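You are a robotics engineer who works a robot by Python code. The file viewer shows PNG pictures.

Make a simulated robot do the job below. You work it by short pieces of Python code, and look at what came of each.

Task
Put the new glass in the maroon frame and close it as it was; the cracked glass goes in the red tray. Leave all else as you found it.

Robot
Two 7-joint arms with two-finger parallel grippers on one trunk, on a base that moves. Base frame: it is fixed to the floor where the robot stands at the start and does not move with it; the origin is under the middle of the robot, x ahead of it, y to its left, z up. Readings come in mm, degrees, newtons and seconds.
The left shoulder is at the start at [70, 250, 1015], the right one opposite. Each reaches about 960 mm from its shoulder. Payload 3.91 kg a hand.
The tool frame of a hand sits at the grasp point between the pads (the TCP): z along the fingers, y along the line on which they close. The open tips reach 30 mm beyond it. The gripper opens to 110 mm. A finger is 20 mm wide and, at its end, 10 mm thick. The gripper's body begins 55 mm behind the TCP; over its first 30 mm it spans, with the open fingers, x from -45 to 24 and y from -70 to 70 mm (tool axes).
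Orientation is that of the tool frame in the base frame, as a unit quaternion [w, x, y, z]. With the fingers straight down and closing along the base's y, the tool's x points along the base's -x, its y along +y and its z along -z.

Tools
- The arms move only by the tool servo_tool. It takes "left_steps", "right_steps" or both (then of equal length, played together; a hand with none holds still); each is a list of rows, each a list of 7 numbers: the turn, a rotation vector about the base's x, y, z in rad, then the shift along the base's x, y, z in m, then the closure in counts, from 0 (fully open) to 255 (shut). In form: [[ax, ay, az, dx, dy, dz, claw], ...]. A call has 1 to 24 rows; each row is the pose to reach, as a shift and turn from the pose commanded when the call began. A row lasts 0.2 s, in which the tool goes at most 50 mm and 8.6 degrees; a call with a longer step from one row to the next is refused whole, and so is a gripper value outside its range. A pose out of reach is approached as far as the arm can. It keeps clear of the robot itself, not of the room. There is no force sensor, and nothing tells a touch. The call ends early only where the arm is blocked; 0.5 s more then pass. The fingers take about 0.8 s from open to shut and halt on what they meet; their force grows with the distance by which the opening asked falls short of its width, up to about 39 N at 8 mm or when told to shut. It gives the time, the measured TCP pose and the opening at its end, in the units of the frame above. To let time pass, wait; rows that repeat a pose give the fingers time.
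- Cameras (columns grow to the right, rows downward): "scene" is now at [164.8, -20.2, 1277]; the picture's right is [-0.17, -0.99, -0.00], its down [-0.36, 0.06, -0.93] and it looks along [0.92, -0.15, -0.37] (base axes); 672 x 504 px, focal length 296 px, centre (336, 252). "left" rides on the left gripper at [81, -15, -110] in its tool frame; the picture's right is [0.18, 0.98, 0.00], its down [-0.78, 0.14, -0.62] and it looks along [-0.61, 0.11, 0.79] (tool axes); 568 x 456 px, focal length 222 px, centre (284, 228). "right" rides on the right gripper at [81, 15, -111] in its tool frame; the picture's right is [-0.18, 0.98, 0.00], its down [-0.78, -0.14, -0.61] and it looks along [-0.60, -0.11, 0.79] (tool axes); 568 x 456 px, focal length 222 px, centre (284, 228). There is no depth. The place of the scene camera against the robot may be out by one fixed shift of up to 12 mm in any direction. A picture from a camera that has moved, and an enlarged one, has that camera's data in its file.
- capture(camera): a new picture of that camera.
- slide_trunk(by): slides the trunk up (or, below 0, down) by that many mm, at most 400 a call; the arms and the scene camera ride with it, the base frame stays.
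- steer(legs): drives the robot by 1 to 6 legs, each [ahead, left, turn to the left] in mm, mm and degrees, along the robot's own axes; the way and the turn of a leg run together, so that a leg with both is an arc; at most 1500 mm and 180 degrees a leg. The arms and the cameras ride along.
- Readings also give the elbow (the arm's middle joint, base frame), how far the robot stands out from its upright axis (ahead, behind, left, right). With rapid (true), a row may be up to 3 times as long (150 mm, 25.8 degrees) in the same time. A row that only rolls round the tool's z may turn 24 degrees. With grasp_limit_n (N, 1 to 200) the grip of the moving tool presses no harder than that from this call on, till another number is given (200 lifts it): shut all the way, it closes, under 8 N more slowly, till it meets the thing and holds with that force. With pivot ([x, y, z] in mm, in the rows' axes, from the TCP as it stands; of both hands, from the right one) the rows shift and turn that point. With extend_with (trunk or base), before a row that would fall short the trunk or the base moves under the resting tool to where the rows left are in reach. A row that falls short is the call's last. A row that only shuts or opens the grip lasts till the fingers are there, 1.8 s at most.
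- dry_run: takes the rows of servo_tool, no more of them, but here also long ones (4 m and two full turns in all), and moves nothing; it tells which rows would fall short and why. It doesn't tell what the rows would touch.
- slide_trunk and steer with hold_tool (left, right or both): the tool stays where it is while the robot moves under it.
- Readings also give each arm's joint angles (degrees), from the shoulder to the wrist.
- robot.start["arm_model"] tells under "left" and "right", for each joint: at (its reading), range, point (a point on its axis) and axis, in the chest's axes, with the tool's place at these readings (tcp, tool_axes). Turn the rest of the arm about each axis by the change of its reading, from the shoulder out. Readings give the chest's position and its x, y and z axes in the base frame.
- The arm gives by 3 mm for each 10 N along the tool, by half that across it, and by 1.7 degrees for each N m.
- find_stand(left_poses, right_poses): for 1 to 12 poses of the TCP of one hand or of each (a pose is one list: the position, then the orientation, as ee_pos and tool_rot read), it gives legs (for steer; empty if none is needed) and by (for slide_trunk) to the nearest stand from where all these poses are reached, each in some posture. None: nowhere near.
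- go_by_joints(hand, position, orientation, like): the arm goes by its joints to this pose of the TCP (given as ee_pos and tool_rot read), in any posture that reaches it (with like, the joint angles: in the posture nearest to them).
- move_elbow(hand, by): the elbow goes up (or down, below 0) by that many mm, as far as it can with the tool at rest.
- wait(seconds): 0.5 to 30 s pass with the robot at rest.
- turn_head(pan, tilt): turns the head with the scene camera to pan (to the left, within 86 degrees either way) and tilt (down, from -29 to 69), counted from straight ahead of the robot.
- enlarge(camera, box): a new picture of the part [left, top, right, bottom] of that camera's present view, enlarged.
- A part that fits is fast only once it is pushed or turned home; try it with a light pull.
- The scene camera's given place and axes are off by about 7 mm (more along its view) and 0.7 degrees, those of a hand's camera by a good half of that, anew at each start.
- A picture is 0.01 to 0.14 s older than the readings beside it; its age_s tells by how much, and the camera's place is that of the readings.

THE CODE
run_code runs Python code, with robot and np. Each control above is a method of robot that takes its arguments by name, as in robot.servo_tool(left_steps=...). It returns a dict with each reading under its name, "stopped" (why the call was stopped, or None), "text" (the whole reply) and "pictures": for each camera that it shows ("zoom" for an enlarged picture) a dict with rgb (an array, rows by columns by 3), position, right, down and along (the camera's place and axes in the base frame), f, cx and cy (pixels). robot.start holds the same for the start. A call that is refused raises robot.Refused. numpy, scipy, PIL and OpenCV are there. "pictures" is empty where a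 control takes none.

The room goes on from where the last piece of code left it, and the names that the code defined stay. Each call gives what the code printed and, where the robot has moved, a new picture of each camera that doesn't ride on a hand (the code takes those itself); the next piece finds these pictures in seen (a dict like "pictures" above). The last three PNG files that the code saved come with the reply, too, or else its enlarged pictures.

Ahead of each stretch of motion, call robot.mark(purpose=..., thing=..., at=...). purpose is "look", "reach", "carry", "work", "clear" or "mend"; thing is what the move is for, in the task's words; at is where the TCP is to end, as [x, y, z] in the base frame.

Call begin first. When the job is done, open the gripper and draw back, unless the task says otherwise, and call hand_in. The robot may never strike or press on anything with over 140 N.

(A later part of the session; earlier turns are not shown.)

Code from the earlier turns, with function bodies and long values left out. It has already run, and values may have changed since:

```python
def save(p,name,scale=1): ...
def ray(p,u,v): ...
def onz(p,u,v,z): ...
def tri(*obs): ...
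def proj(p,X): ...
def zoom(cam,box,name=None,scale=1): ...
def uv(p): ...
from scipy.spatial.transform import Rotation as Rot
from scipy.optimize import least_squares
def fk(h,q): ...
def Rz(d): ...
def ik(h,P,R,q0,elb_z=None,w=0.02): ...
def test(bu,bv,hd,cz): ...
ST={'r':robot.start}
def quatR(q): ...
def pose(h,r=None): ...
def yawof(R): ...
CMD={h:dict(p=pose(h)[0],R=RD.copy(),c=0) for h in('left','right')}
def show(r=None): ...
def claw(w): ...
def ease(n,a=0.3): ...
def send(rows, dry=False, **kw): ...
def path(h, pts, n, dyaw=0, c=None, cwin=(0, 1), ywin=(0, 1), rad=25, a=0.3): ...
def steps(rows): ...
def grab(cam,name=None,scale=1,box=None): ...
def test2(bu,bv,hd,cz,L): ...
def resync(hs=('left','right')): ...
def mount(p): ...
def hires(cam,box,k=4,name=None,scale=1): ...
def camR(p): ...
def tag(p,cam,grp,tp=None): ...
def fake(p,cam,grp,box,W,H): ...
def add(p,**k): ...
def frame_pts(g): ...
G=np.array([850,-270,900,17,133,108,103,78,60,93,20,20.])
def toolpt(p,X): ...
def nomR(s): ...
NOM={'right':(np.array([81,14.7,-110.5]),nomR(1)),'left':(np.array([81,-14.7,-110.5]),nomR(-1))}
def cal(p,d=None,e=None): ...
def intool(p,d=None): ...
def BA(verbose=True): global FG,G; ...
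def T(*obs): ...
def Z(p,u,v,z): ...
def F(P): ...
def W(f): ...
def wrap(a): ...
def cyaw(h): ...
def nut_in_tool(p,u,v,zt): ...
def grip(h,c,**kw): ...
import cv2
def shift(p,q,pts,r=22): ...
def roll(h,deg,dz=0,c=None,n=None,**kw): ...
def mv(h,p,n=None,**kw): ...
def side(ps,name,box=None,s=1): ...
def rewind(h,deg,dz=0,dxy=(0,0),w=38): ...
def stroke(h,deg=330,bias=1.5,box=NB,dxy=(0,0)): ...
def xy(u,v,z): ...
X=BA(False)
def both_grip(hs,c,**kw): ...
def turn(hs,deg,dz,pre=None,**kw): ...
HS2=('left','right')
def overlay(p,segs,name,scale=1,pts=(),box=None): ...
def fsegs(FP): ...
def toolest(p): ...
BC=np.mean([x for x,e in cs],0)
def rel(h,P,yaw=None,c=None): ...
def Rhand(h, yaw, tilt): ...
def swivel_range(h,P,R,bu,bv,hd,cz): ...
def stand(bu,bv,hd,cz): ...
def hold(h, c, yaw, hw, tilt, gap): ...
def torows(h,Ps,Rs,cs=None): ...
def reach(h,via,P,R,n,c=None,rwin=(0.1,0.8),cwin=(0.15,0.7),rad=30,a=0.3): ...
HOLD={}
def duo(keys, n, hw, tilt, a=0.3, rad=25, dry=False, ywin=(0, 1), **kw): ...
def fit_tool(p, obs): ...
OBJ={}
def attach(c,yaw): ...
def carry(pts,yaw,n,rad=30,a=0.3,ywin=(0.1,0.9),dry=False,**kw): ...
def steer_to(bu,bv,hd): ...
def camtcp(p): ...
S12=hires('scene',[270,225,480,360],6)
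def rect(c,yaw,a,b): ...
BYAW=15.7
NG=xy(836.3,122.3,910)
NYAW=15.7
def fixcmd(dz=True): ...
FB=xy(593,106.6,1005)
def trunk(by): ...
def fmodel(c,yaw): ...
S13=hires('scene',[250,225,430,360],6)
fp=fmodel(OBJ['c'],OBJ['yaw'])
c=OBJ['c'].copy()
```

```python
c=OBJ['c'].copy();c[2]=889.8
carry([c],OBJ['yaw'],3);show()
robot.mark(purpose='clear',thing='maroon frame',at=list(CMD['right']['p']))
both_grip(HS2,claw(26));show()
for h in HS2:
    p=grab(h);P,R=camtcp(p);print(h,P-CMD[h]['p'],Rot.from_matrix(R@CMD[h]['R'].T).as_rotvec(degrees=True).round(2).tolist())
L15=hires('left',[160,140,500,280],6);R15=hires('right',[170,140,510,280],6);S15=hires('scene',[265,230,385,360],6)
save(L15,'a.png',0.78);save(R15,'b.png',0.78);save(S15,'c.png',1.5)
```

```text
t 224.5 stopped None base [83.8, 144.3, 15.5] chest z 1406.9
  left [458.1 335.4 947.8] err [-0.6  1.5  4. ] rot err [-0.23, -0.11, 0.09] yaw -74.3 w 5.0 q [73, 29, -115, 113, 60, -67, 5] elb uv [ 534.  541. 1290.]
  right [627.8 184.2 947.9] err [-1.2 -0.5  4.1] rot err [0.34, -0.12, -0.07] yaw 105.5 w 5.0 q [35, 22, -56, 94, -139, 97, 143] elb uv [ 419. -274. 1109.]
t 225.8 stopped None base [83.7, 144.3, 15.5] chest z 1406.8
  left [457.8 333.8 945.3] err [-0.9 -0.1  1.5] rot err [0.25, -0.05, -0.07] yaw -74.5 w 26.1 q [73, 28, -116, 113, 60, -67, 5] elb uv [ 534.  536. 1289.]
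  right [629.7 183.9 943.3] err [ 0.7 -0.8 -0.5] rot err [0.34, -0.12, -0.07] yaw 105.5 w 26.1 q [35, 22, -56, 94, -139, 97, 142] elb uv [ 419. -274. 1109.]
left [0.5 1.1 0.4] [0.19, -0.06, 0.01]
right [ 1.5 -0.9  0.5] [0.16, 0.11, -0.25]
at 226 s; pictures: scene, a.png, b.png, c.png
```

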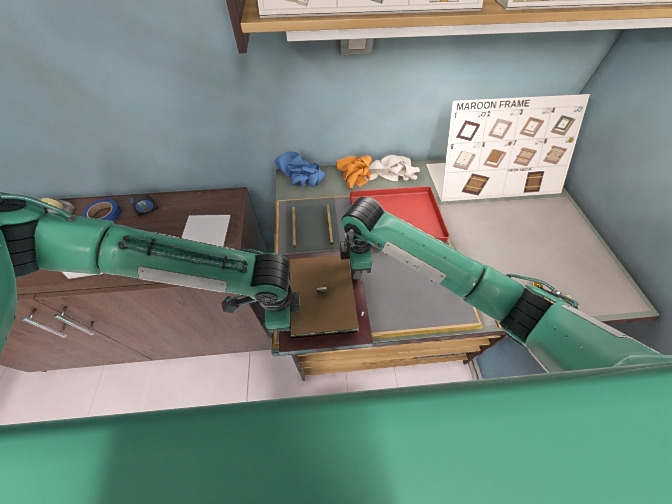

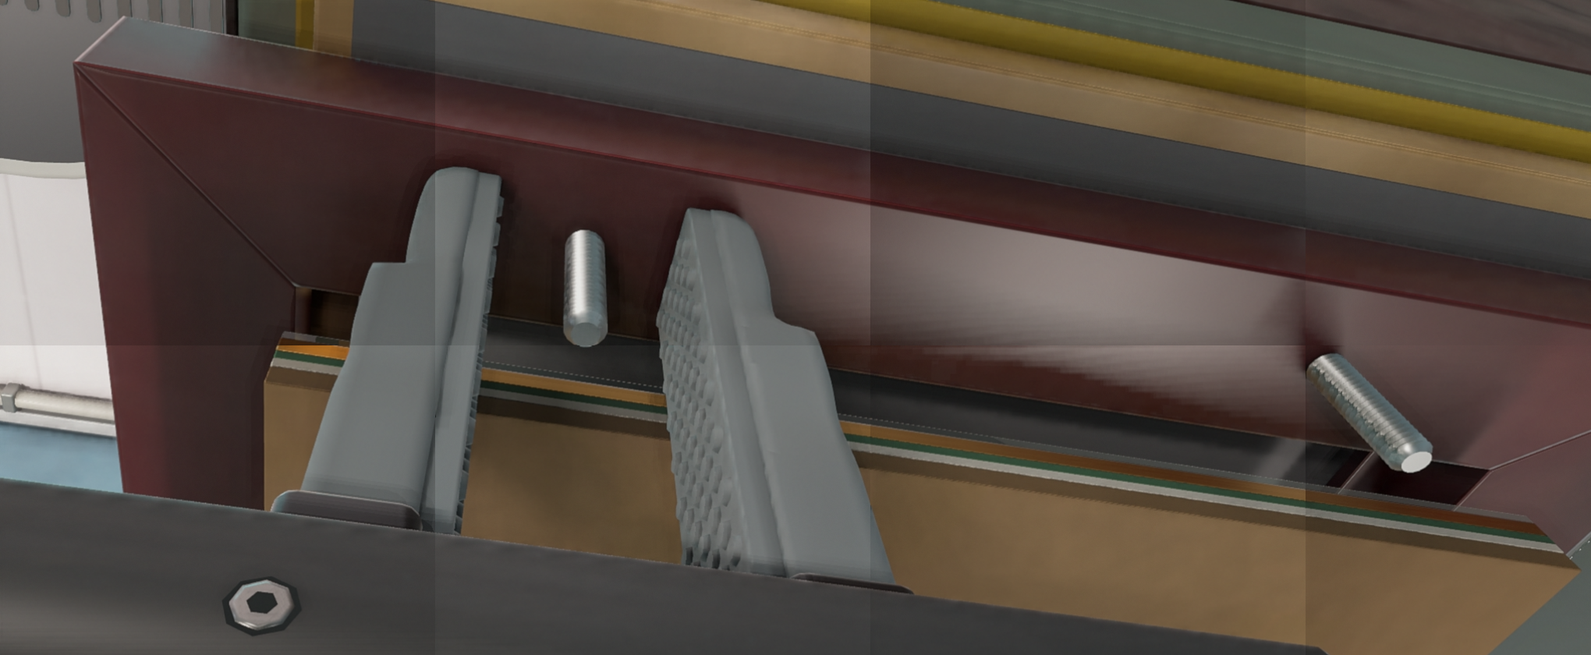

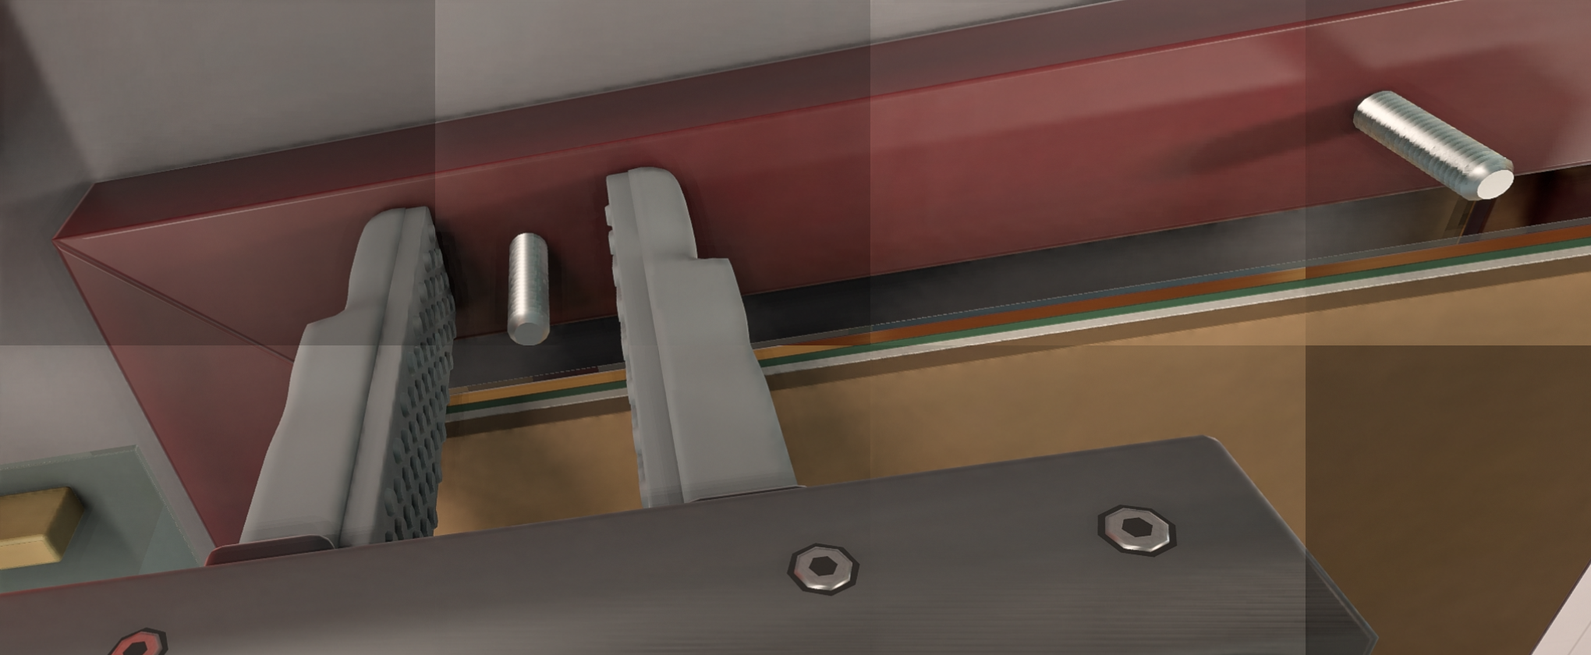

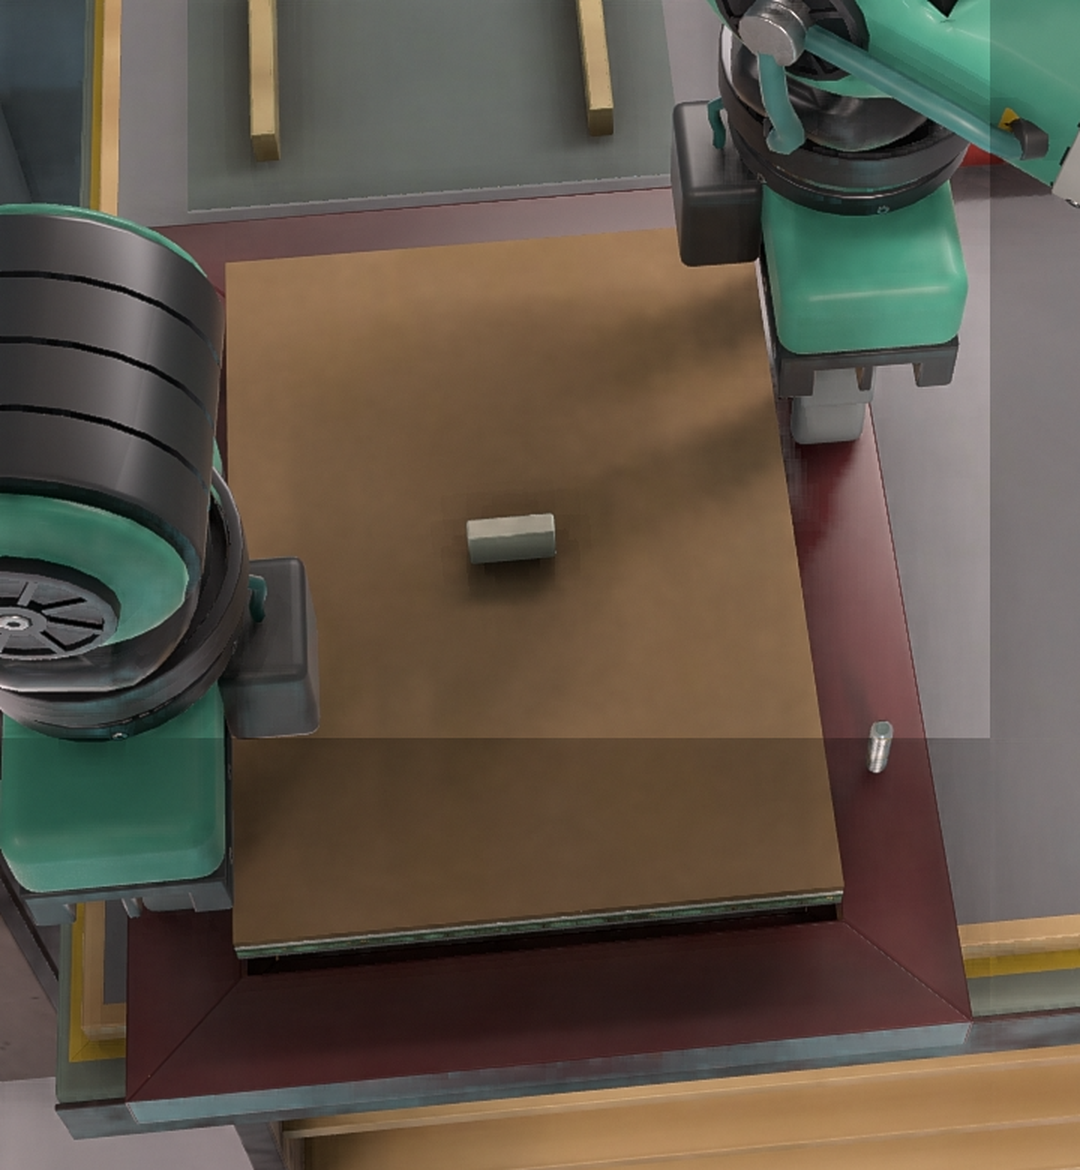

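```python
def crop(p,box,s,name=None,grid=20):
    im=cv2.resize(np.ascontiguousarray(np.asarray(p['rgb'])[box[1]:box[3],box[0]:box[2]]),None,fx=s,fy=s,interpolation=cv2.INTER_CUBIC)
    for x in range((box[0]//grid+1)*grid,box[2],grid):
        X_=int((x-box[0])*s);cv2.line(im,(X_,0),(X_,8),(255,255,0),1);cv2.putText(im,str(x),(X_-14,20),0,0.38,(255,255,0),1,cv2.LINE_AA)
    for y in range((box[1]//grid+1)*grid,box[3],grid):
        Y_=int((y-box[1])*s);cv2.line(im,(0,Y_),(8,Y_),(255,255,0),1);cv2.putText(im,str(y),(10,Y_+4),0,0.38,(255,255,0),1,cv2.LINE_AA)
    if name: save({'rgb':im},name)
    return {'rgb':im}
def bright(p,g=0.6):
    q=dict(p);q['rgb']=(255*(np.asarray(p['rgb'])/255.)**g).astype(np.uint8);return q
side([crop(bright(L15),[320,350,480,510],4),crop(bright(L15),[1880,585,2040,745],4)],'a.png')
side([crop(bright(R15),[1060,370,1220,530],4),crop(bright(S15),[140,600,220,680],8,grid=10)],'b.png')
```

```text
at 226 s; pictures: a.png, b.png
```

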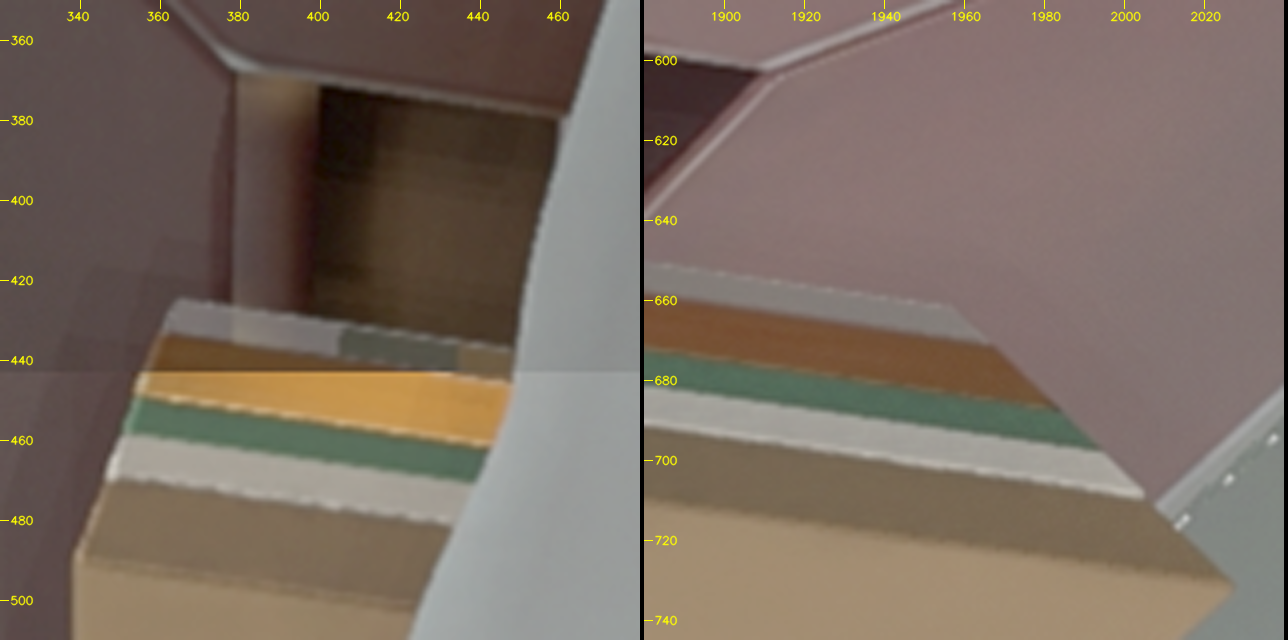

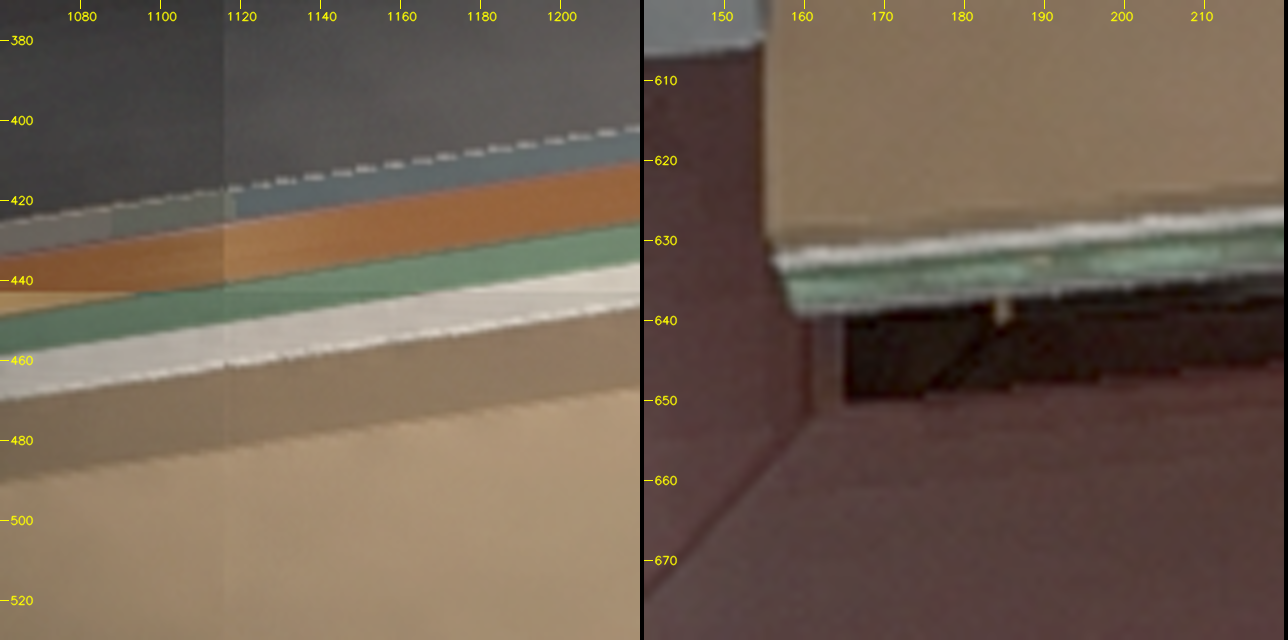

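```python
CS=dict(NL=(-1,1),NR=(-1,-1),FL=(1,1),FR=(1,-1))
def corner(c,yaw,a,b,n,z): return Rz(yaw)@[CS[n][0]*a,CS[n][1]*b,0]+[c[0],c[1],z]
def linedist(q,A,B,u,v):
    a=proj(q,A);b=proj(q,B);d=(b-a)/np.linalg.norm(b-a);return (np.array([u,v])-a)@[-d[1],d[0]]
k=0.78
fo=[(L15,'oNL',75/k,63/k),(L15,'bNL',126/k,16/k),(L15,'iNL',379,368),(L15,'iFL',1910,602),(L15,'sNL',586/k,333/k),(L15,'sFL',1416/k,462/k),(R15,'oFR',54/k,239/k),(R15,'bFR',96/k,183/k),(R15,'sFR',529/k,333/k),(R15,'sNR',1495/k,183/k),(S15,'oNL',127/1.5,1103/1.5),(S15,'oNR',970/1.5,1018/1.5),(S15,'iNL',160.5,652),(S15,'iNR',843/1.5,921/1.5),(S15,'sNR',881/1.5,730/1.5)]
so=[(L15,'NL',i,*p) for i,p in enumerate([(364,425),(360,433),(354,449),(351,458),(346,470),(339,490)])]+[(L15,'FL',i,*p) for i,p in enumerate([(1957,662),(1966,671),(1983,687),(1994,698),(2005,709),(2027,731)])]+[(S15,'NL',5,156,629),(S15,'NR',5,843/1.5,887/1.5),(S15,'FL',5,226/1.5,264/1.5)]
lo_=[(R15,i,1160,y) for i,y in enumerate([411,419.5,434,444,455,476])]
def f(x):
    fp=fmodel(x[:3],x[3]);Q={id(p):cal(p,e=x[15+6*i:21+6*i]) for i,p in enumerate((L15,R15,S15))};r=[]
    for p,n,u,v in fo: r+=list((proj(Q[id(p)],fp[n])-[u,v])/(2 if p is not S15 else 1))
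    zs=x[9:15]
    for p,n,i,u,v in so: r+=list((proj(Q[id(p)],corner(x[4:6],x[6],x[7],x[8],n,zs[i]))-[u,v])/1)
    for p,i,u,v in lo_: r.append(linedist(Q[id(p)],corner(x[4:6],x[6],x[7],x[8],'NR',zs[i]),corner(x[4:6],x[6],x[7],x[8],'FR',zs[i]),u,v)/0.7)
    for i in range(3): r+=list(x[15+6*i:21+6*i]/[.7,.7,.7,.15,.15,.15])
    return np.array(r)
x0=np.r_[FB[0],FB[1],892,15.6,FB[0],FB[1],15.6,103,78,924,926,929,931,933,936,np.zeros(18)]
s=least_squares(f,x0);x=s.x;sd=np.sqrt(np.diag(np.linalg.inv(s.jac.T@s.jac)))
print('rms',np.sqrt(np.mean(s.fun**2)));print('frame',x[:4].round(2).tolist(),uv(x[:3]));print('stack',x[4:9].round(2).tolist(),sd[4:9].round(2).tolist());print('z',x[9:15].round(2).tolist(),np.diff(x[9:15]).round(2).tolist(),sd[9:15].round(2).tolist())
for i,p in enumerate((L15,R15)): q=cal(p,e=x[15+6*i:21+6*i]);print(q['P']-p['cp'],Rot.from_matrix(q['Rt']@p['cR'].T).as_rotvec(degrees=True).round(2).tolist())
print(x[27:].round(2).tolist())
FRB=x[:4].copy();STK=x[4:9].copy();ZS=x[9:15].copy();SE=x[27:].copy()
```

```text
rms 0.6629474628096907
frame [543.51, 259.59, 892.28, 15.57] [592.7 107.  892.3]
stack [543.37, 259.76, 15.57, 103.69, 78.52] [0.53, 0.5, 0.1, 0.23, 0.2]
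z [924.22, 925.9, 928.86, 930.74, 932.78, 936.53] [1.68, 2.96, 1.88, 2.04, 3.75] [0.54, 0.54, 0.53, 0.53, 0.53, 0.52]
[-0.1 -0.2  0.6] [0.09, -0.12, 0.03]
[-0.2 -0.2  0.5] [0.1, 0.12, -0.11]
[-0.06, -0.15, 0.94, 0.14, 0.03, 0.03]
at 226 s; pictures: none, as the robot has not moved
```

```python
OBJ.clear()
for h in HS2: CMD[h]['p']=CMD[h]['p']+[-0.15,-0.2,0.4]
HW=78.5;TL=12
SC_=np.array([STK[0],STK[1],927.0]);rows={}
for h in HS2:
    P,R=hold(h,SC_,STK[2],HW,TL,1.0);P2,_=hold(h,SC_+[0,0,18],STK[2],HW,TL,5);p0=CMD[h]['p']
    rows[h]=reach(h,[p0+[0,0,33],P2],P,R,11,c=claw(70),rwin=(0.25,0.75),cwin=(0.4,0.8),rad=9);print(steps(rows[h]))
print(send(rows,dry=True))
robot.mark(purpose='reach',thing='spacer, mat, print and back, as one stack',at=list(P))
r=send(rows);show();HOLD.update(c=SC_,yaw=STK[2],gap=1.0,tilt=TL)
L16=hires('left',[60,140,500,280],4);R16=hires('right',[70,140,510,280],4)
def ssegs(stk,zs): return [(corner(stk[:2],stk[2],stk[3],stk[4],a,z),corner(stk[:2],stk[2],stk[3],stk[4],b,z)) for z in zs for a,b in(('NL','FL'),('NR','FR'))]+[(corner(stk[:2],stk[2],stk[3],stk[4],a,zs[-1]),corner(stk[:2],stk[2],stk[3],stk[4],b,zs[-1])) for a,b in(('NL','NR'),('FL','FR'))]
fp=fmodel(FRB[:3],FRB[3]);spb=[fp['s'+k] for k in CS]
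overlay(L16,fsegs(fp)+ssegs(STK,ZS[[0,5]]),'a.png',0.9,spb);overlay(R16,fsegs(fp)+ssegs(STK,ZS[[0,5]]),'b.png',0.9,spb)
TB={'left':[300,180,395,256],'right':[175,180,270,256]}
tl=grab('left',box=TB['left']);tr=grab('right',box=TB['right']);side([bright(tl),bright(tr)],'c.png',s=1.4)
```

```text
(np.float64(13.9), np.float64(3.1))
(np.float64(13.9), np.float64(3.1))
every row is in reach
t 228.2 stopped None base [83.8, 144.3, 15.5] chest z 1405.3
  left [517.5 353.  956.1] err [-0.2  1.2  1. ] rot err [-0.11, -0.15, 0.22] yaw -74.2 w 69.9 q [73, 34, -111, 107, 68, -54, -9] elb uv [ 517.  571. 1298.]
  right [568.6 167.7 955.6] err [-0.4  0.   0.5] rot err [0.16, 0.29, -0.18] yaw 105.3 w 70.2 q [26, 28, -50, 107, -134, 91, 144] elb uv [ 363. -313. 1090.]
at 228 s; pictures: scene, a.png, b.png, c.png
```

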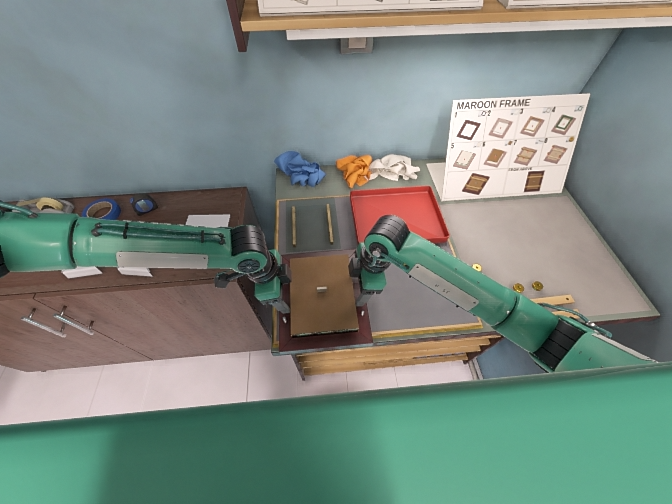

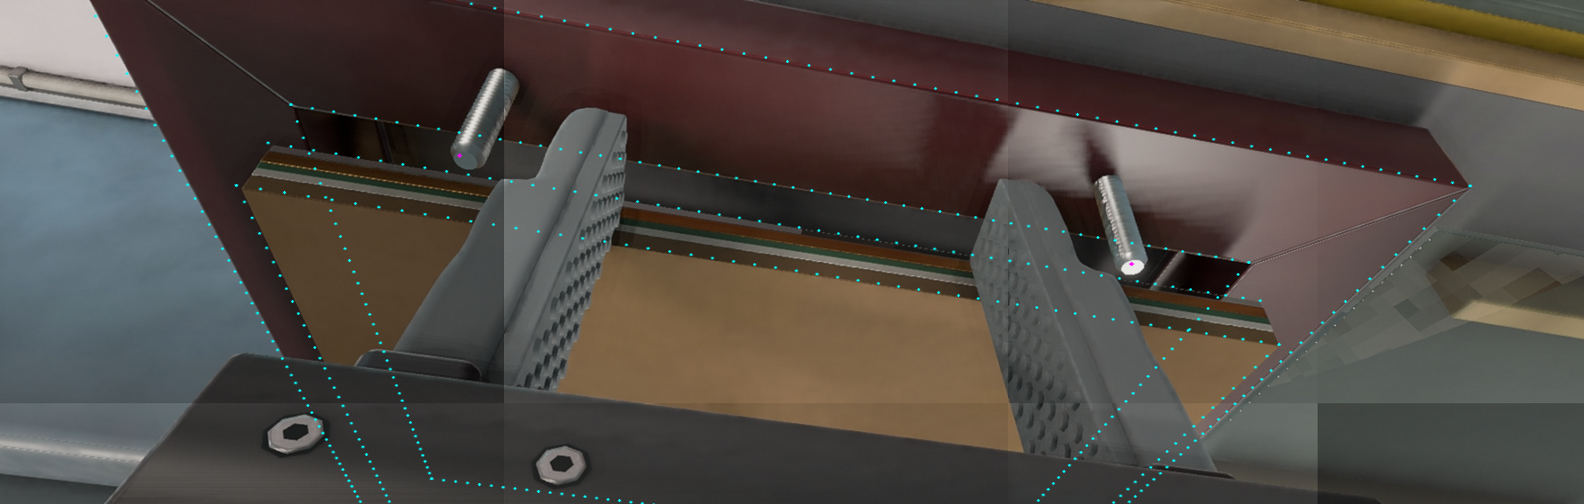

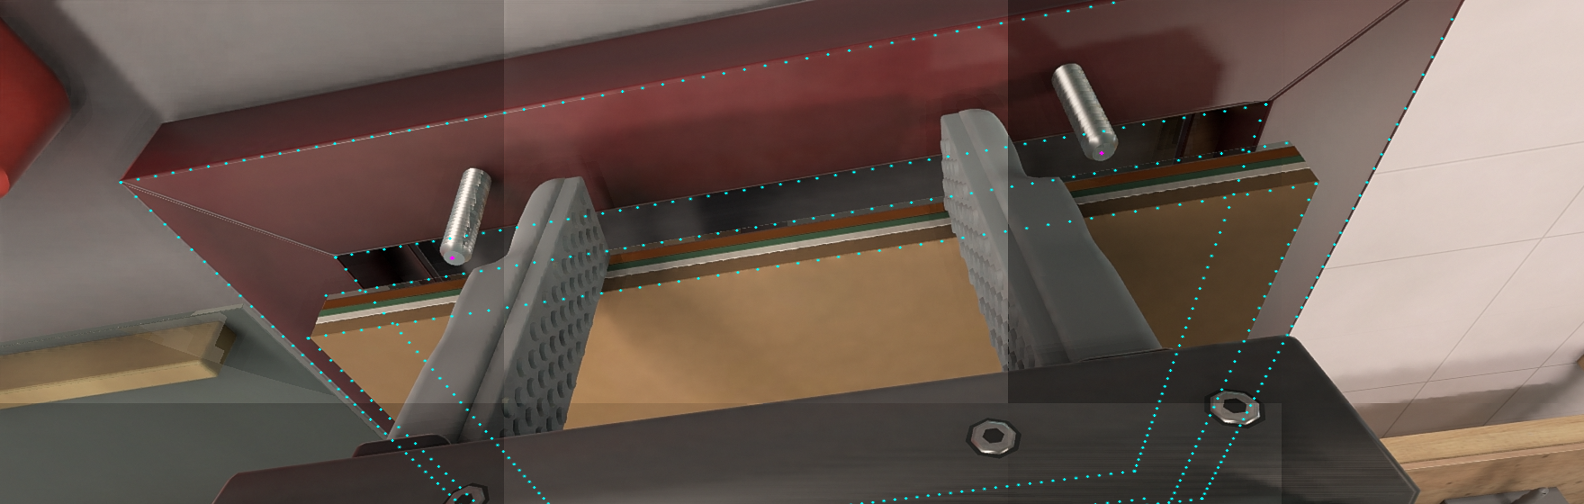

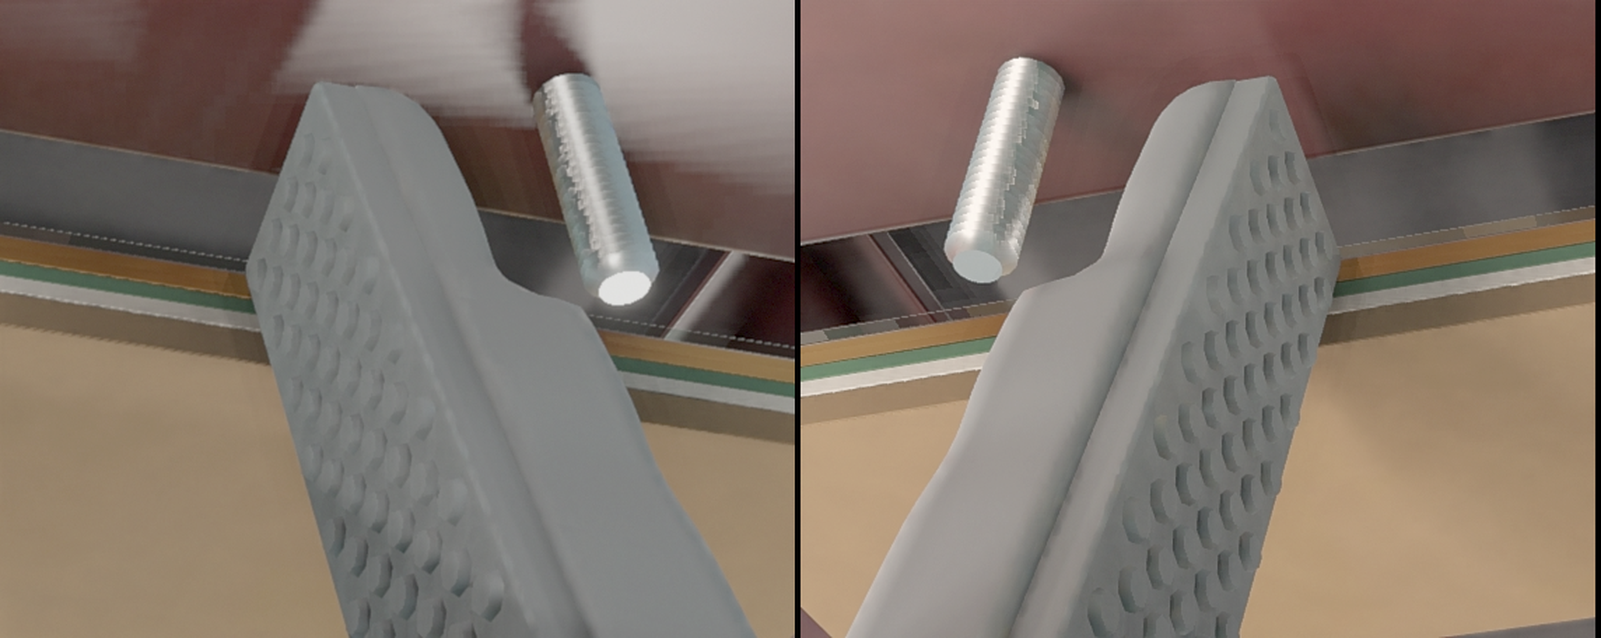

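```python
def sc(n,i,stk=None,zs=None):
    stk=STK if stk is None else stk;zs=ZS if zs is None else zs
    return corner(stk[:2],stk[2],stk[3],stk[4],n,zs[i])
def fit_tool(p,obs,k=1,sig=1.5):
    def f(e):
        q=cal(p,e=e);return np.r_[np.concatenate([proj(q,X)-np.array([u,v])/k for X,u,v in obs])/sig,e[:3]/2,e[3:]/0.25]
    s=least_squares(f,np.zeros(6));q=cal(p,e=s.x);p['E']=s.x
    print(p['cam'],'true-cmd',(q['P']-p['cp']).round(2).tolist(),Rot.from_matrix(q['Rt']@p['cR'].T).as_rotvec(degrees=True).round(2).tolist(),'max res px',(np.abs(s.fun[:-6]).max()*sig).round(1))
    return q
ql=fit_tool(L16,[(fp['sNL'],467,158),(fp['sFL'],1132,267),(fp['iNL'],293,106),(fp['iFL'],1253,263),(fp['oFL'],1468,187),(sc('NL',5),242,188),(sc('FL',5),1279,345),(sc('NL',0),272,146),(sc('FL',0),1262,300)],0.9)
qr=fit_tool(R16,[(fp['sFR'],456,255),(fp['sNR'],1101,150),(fp['iFR'],334,257),(fp['iNR'],1271,101),(fp['oFR'],122,182),(sc('FR',5),310,337),(sc('NR',5),1318,182),(sc('FR',0),327,295),(sc('NR',0),1294,142)],0.9)
for q in(ql,qr):
    for y in(-36,36): print((Rz(-STK[2])@(q['P']+q['Rt']@[-9.9,y,30.8]-[STK[0],STK[1],0])).round(2).tolist())
```

```text
left true-cmd [-1.04, 0.49, 0.66] [-0.11, -0.27, 0.23] max res px 3.9
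right true-cmd [0.31, 0.6, 0.01] [0.13, 0.07, -0.28] max res px 4.0
[-36.69, 80.02, 927.57]
[35.31, 80.31, 927.86]
[36.52, -79.11, 927.02]
[-35.48, -78.76, 927.07]
at 228 s; pictures: none, as the robot has not moved
```

```python
def adopt(q,k=0.85):
    h=q['cam'];CMD[h]['p']=CMD[h]['p']+k*(q['P']-q['cp']);y=Rot.from_matrix(q['Rt']@q['cR'].T).as_rotvec(degrees=True)[2];CMD[h]['R']=Rz(k*y)@CMD[h]['R']
adopt(ql);adopt(qr)
def settle_then(keys,n,hw,tilt,**kw): return duo(keys,n,hw,tilt,**kw)
duo([(SC_,STK[2],-2.6)],4,HW,TL);show()
t0=[grab(h,box=TB[h]) for h in HS2];side([bright(t) for t in t0],'a.png',s=1.4)
robot.mark(purpose='carry',thing='stack of spacer, mat, print and back onto the new glass',at=list(CMD['right']['p']+[0,0,5]))
duo([(SC_+[0,0,5],STK[2],-2.6)],3,HW,TL);show()
t1=[grab(h,box=TB[h]) for h in HS2];side([bright(t) for t in t1],'b.png',s=1.4)
L17=hires('left',[60,140,500,280],2);R17=hires('right',[70,140,510,280],2);side([bright(L17),bright(R17)],'c.png',s=0.9)
```

```text
t 229.1 stopped None base [83.7, 144.3, 15.5] chest z 1405.3
  left [517.9 350.9 954.7] err [-0.8  2.5 -0.4] rot err [0.28, -0.02, 0.22] yaw -74.2 w 69.9 q [73, 34, -111, 107, 68, -55, -9] elb uv [ 519.  569. 1300.]
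  right [569.1 169.  955.2] err [ 1.  -2.1  0.1] rot err [-0.26, -0.14, 0.2] yaw 105.8 w 70.2 q [27, 28, -51, 107, -134, 91, 144] elb uv [ 361. -314. 1091.]
t 230.0 stopped None base [83.8, 144.3, 15.5] chest z 1407.0
  left [519.4 349.1 959.4] err [ 0.7  0.7 -0.7] rot err [0.28, -0.02, 0.22] yaw -74.2 w 69.9 q [74, 34, -112, 107, 68, -55, -9] elb uv [ 521.  565. 1302.]
  right [570.9 168.7 960.4] err [ 2.8 -2.4  0.3] rot err [-0.2, -0.04, 0.12] yaw 105.7 w 70.2 q [27, 28, -51, 107, -134, 92, 144] elb uv [ 357. -312. 1091.]
at 230 s; pictures: scene, a.png, b.png, c.png
```

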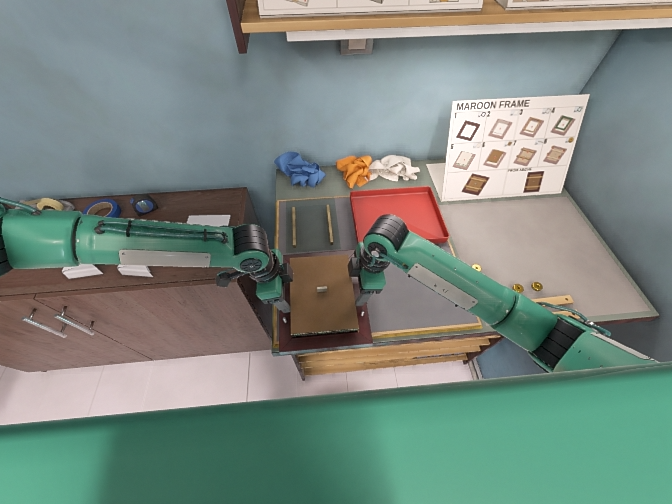

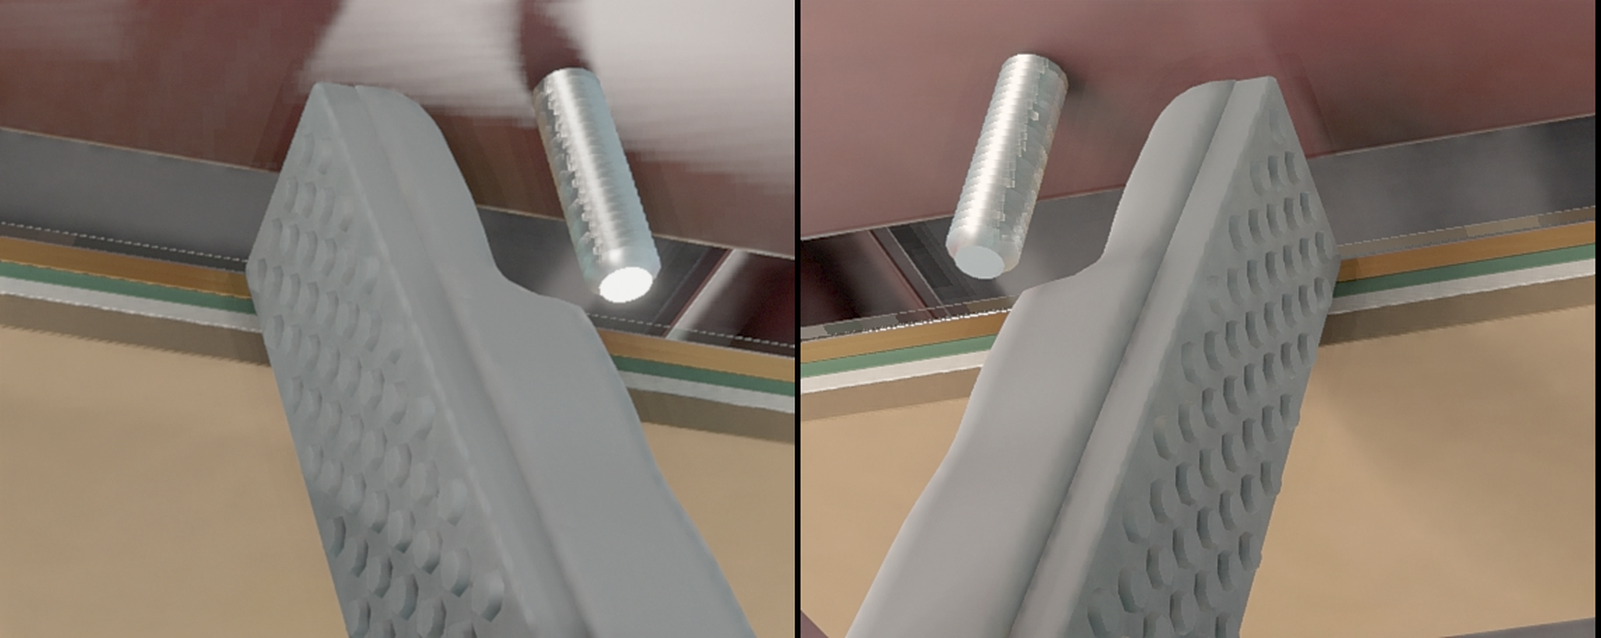

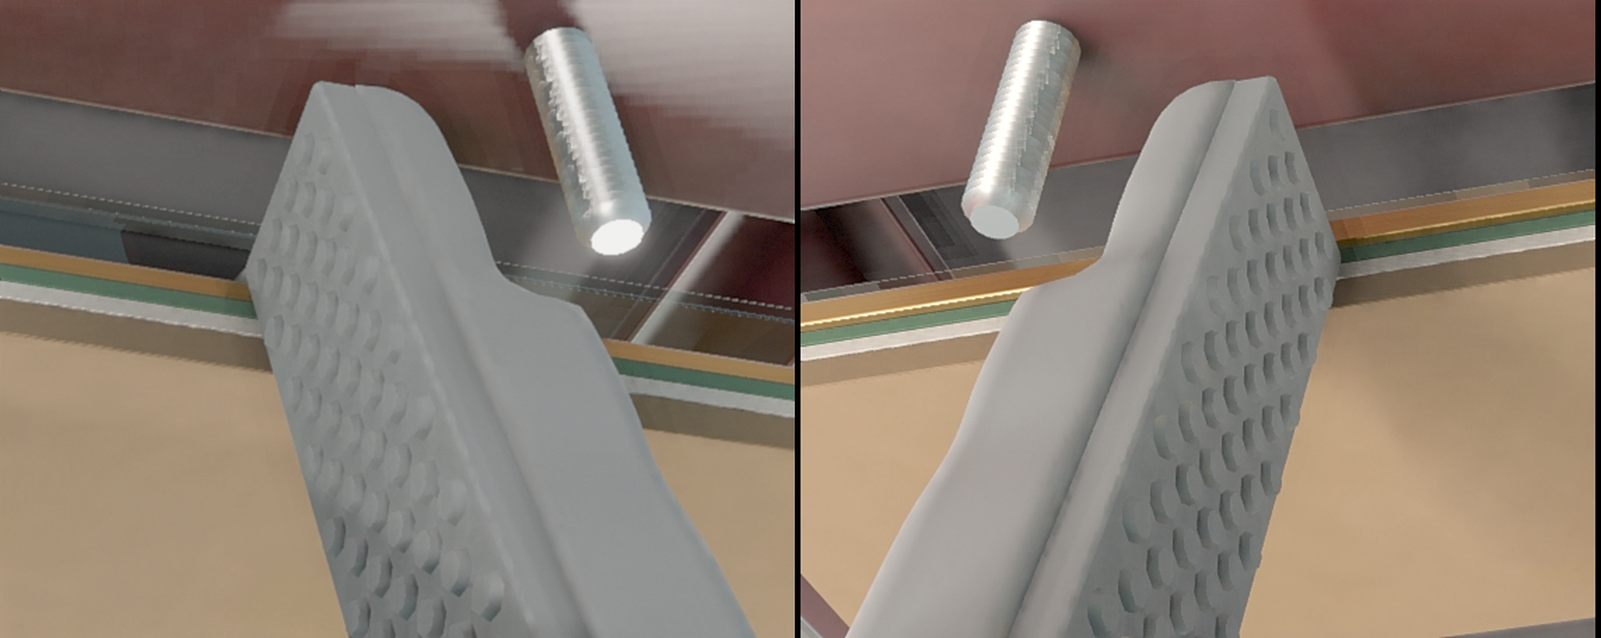

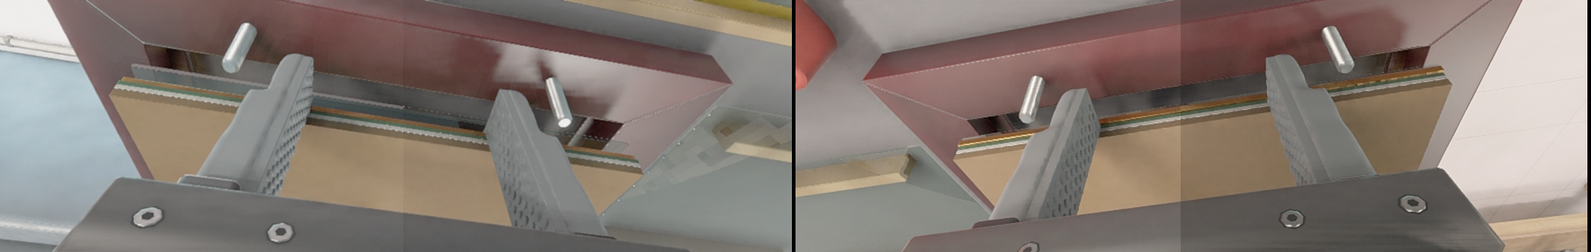

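```python
L18=hires('left',[100,160,450,250],6);R18=hires('right',[130,160,470,250],6)
side([crop(bright(L18),[120,60,360,240],3),crop(bright(L18),[1740,340,1980,520],3)],'a.png')
side([crop(bright(R18),[130,330,370,510],3),crop(bright(R18),[1700,50,1940,230],3)],'b.png')
side([crop(bright(L18),[680,150,920,330],3),crop(bright(R18),[1110,130,1350,310],3)],'c.png')
```

```text
at 230 s; pictures: a.png, b.png, c.png
```

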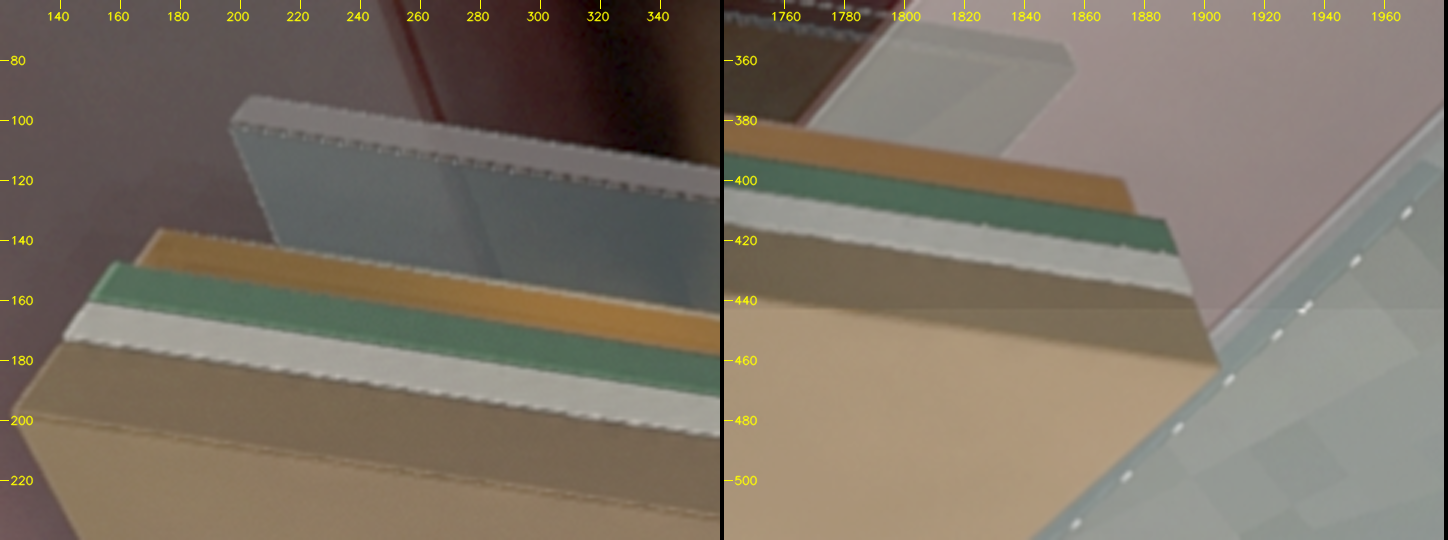

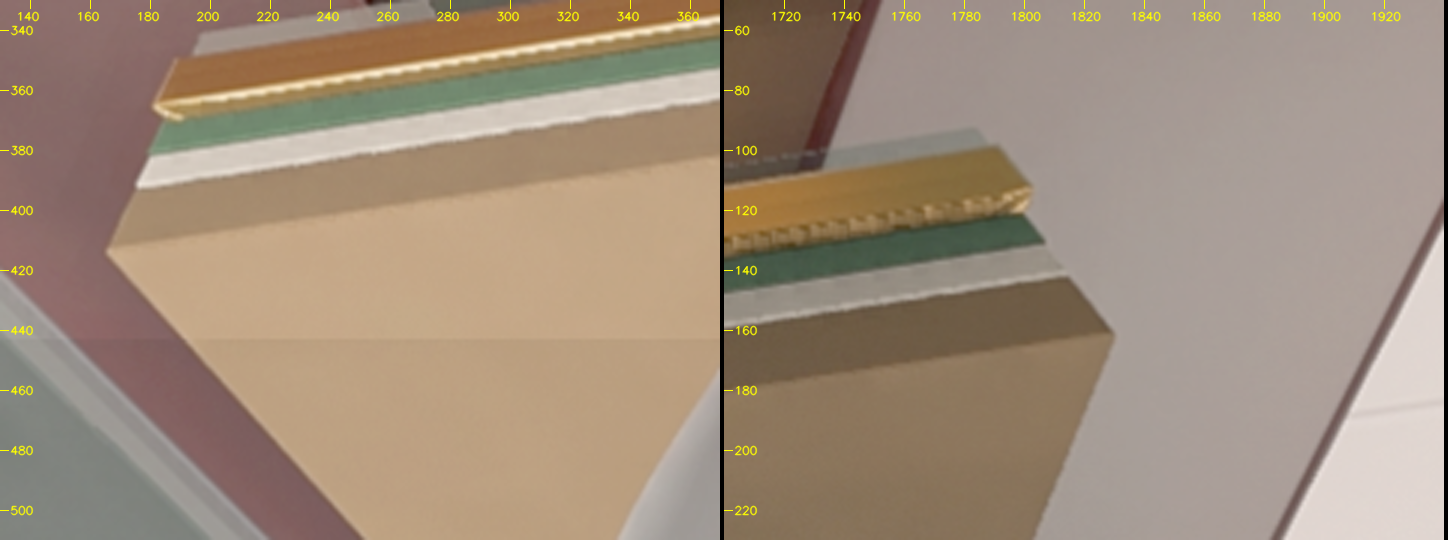

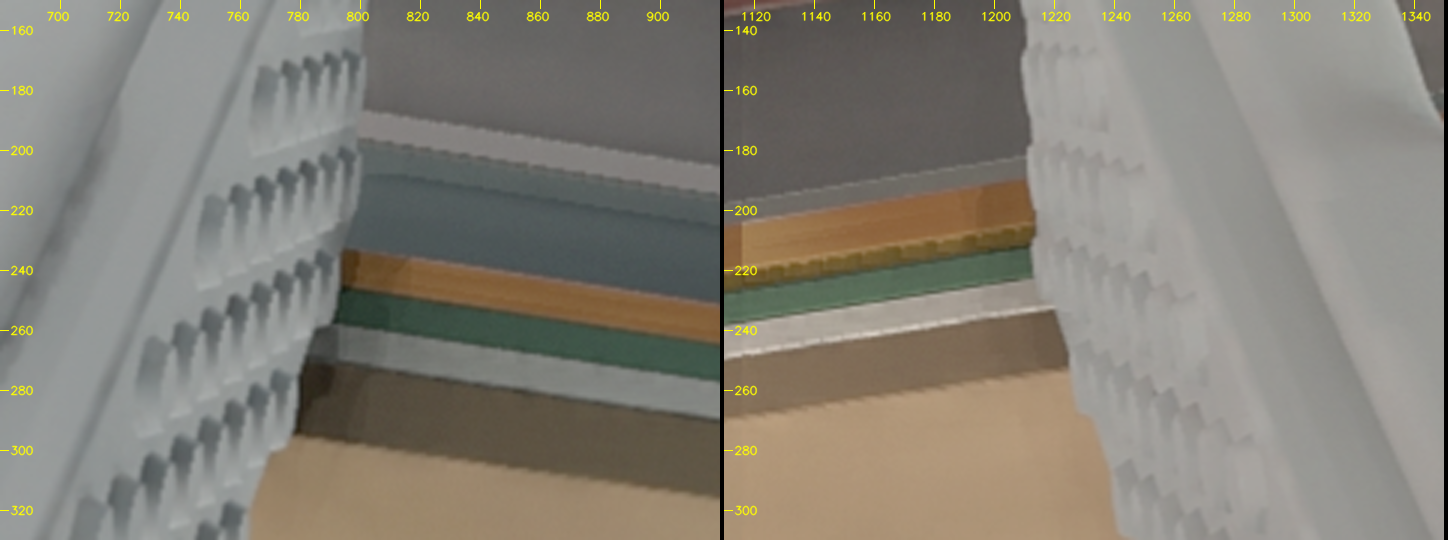

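```python
robot.mark(purpose='mend',thing='stack back onto the cracked glass',at=list(CMD['right']['p']))
keys={'left':[(3.5,-2.4),(1.5,-1.8),(0.7,0.5),(0.7,3.0)],'right':[(5,-2.4),(5,-1.8),(5,0.5),(5,3.0)]};rows={}
for h in HS2:
    PR=[hold(h,SC_+[0,0,dz],STK[2],HW,TL,g) for dz,g in keys[h]];rows[h]=torows(h,[p for p,_ in PR],[R for _,R in PR])
r=send(rows);show()
L19=hires('left',[100,160,450,250],6);R19=hires('right',[130,160,470,250],6)
side([crop(bright(L19),[120,60,360,240],3),crop(bright(L19),[1740,340,1980,520],3)],'a.png')
side([crop(bright(R19),[130,330,370,510],3),crop(bright(R19),[1700,50,1940,230],3)],'b.png')
# pad-face hold: the outer finger's pad meets the edge, the inner finger stays above the thing
def padhold(side_,cam,c,hw,beta,w,gap):
    # side_: heading from the centre to this hand; cam: +1/-1 = camera 90 degrees ccw/cw of that heading
    o=Rz(side_)@[1,0,0.];x=Rz(side_+90*cam)@[1,0,0.];b=np.radians(beta)
    z=-o*np.sin(b)-np.array([0,0,np.cos(b)]);y=np.cross(z,x);R=np.stack([x,y,z],1);s=np.sign(y@o)
    return np.array(c,float)+o*(hw+gap)-R@[0,s*w/2,30.8],R
rows={};PH={'left':(90,1),'right':(-90,1)}
for h in HS2:
    P,R=padhold(STK[2]+PH[h][0],PH[h][1],SC_,HW,24,42,2);print(h,uv(P),yawof(R));rows[h]=torows(h,[CMD[h]['p']+[0,0,25],P+[0,0,20],P],[CMD[h]['R'],R,R],claw(42))
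print(send(rows,dry=True))
```

```text
t 231.1 stopped None base [83.8, 144.3, 15.5] chest z 1407.1
  left [518.2 353.4 955.3] err [ 1.  -0.4 -0.5] rot err [-0.11, -0.15, 0.22] yaw -74.2 w 69.9 q [73, 34, -112, 107, 68, -54, -10] elb uv [ 517.  570. 1303.]
  right [569.9 166.1 960.7] err [0.3 0.3 0.6] rot err [0.2, 0.09, 0.21] yaw 105.8 w 70.2 q [26, 29, -50, 108, -134, 91, 144] elb uv [ 360. -316. 1092.]
left [592.3 181.  963.7] 15.570387666317448
right [593.   33.3 963.7] -164.4296123336825
every row is in reach
at 231 s; pictures: scene, a.png, b.png
```

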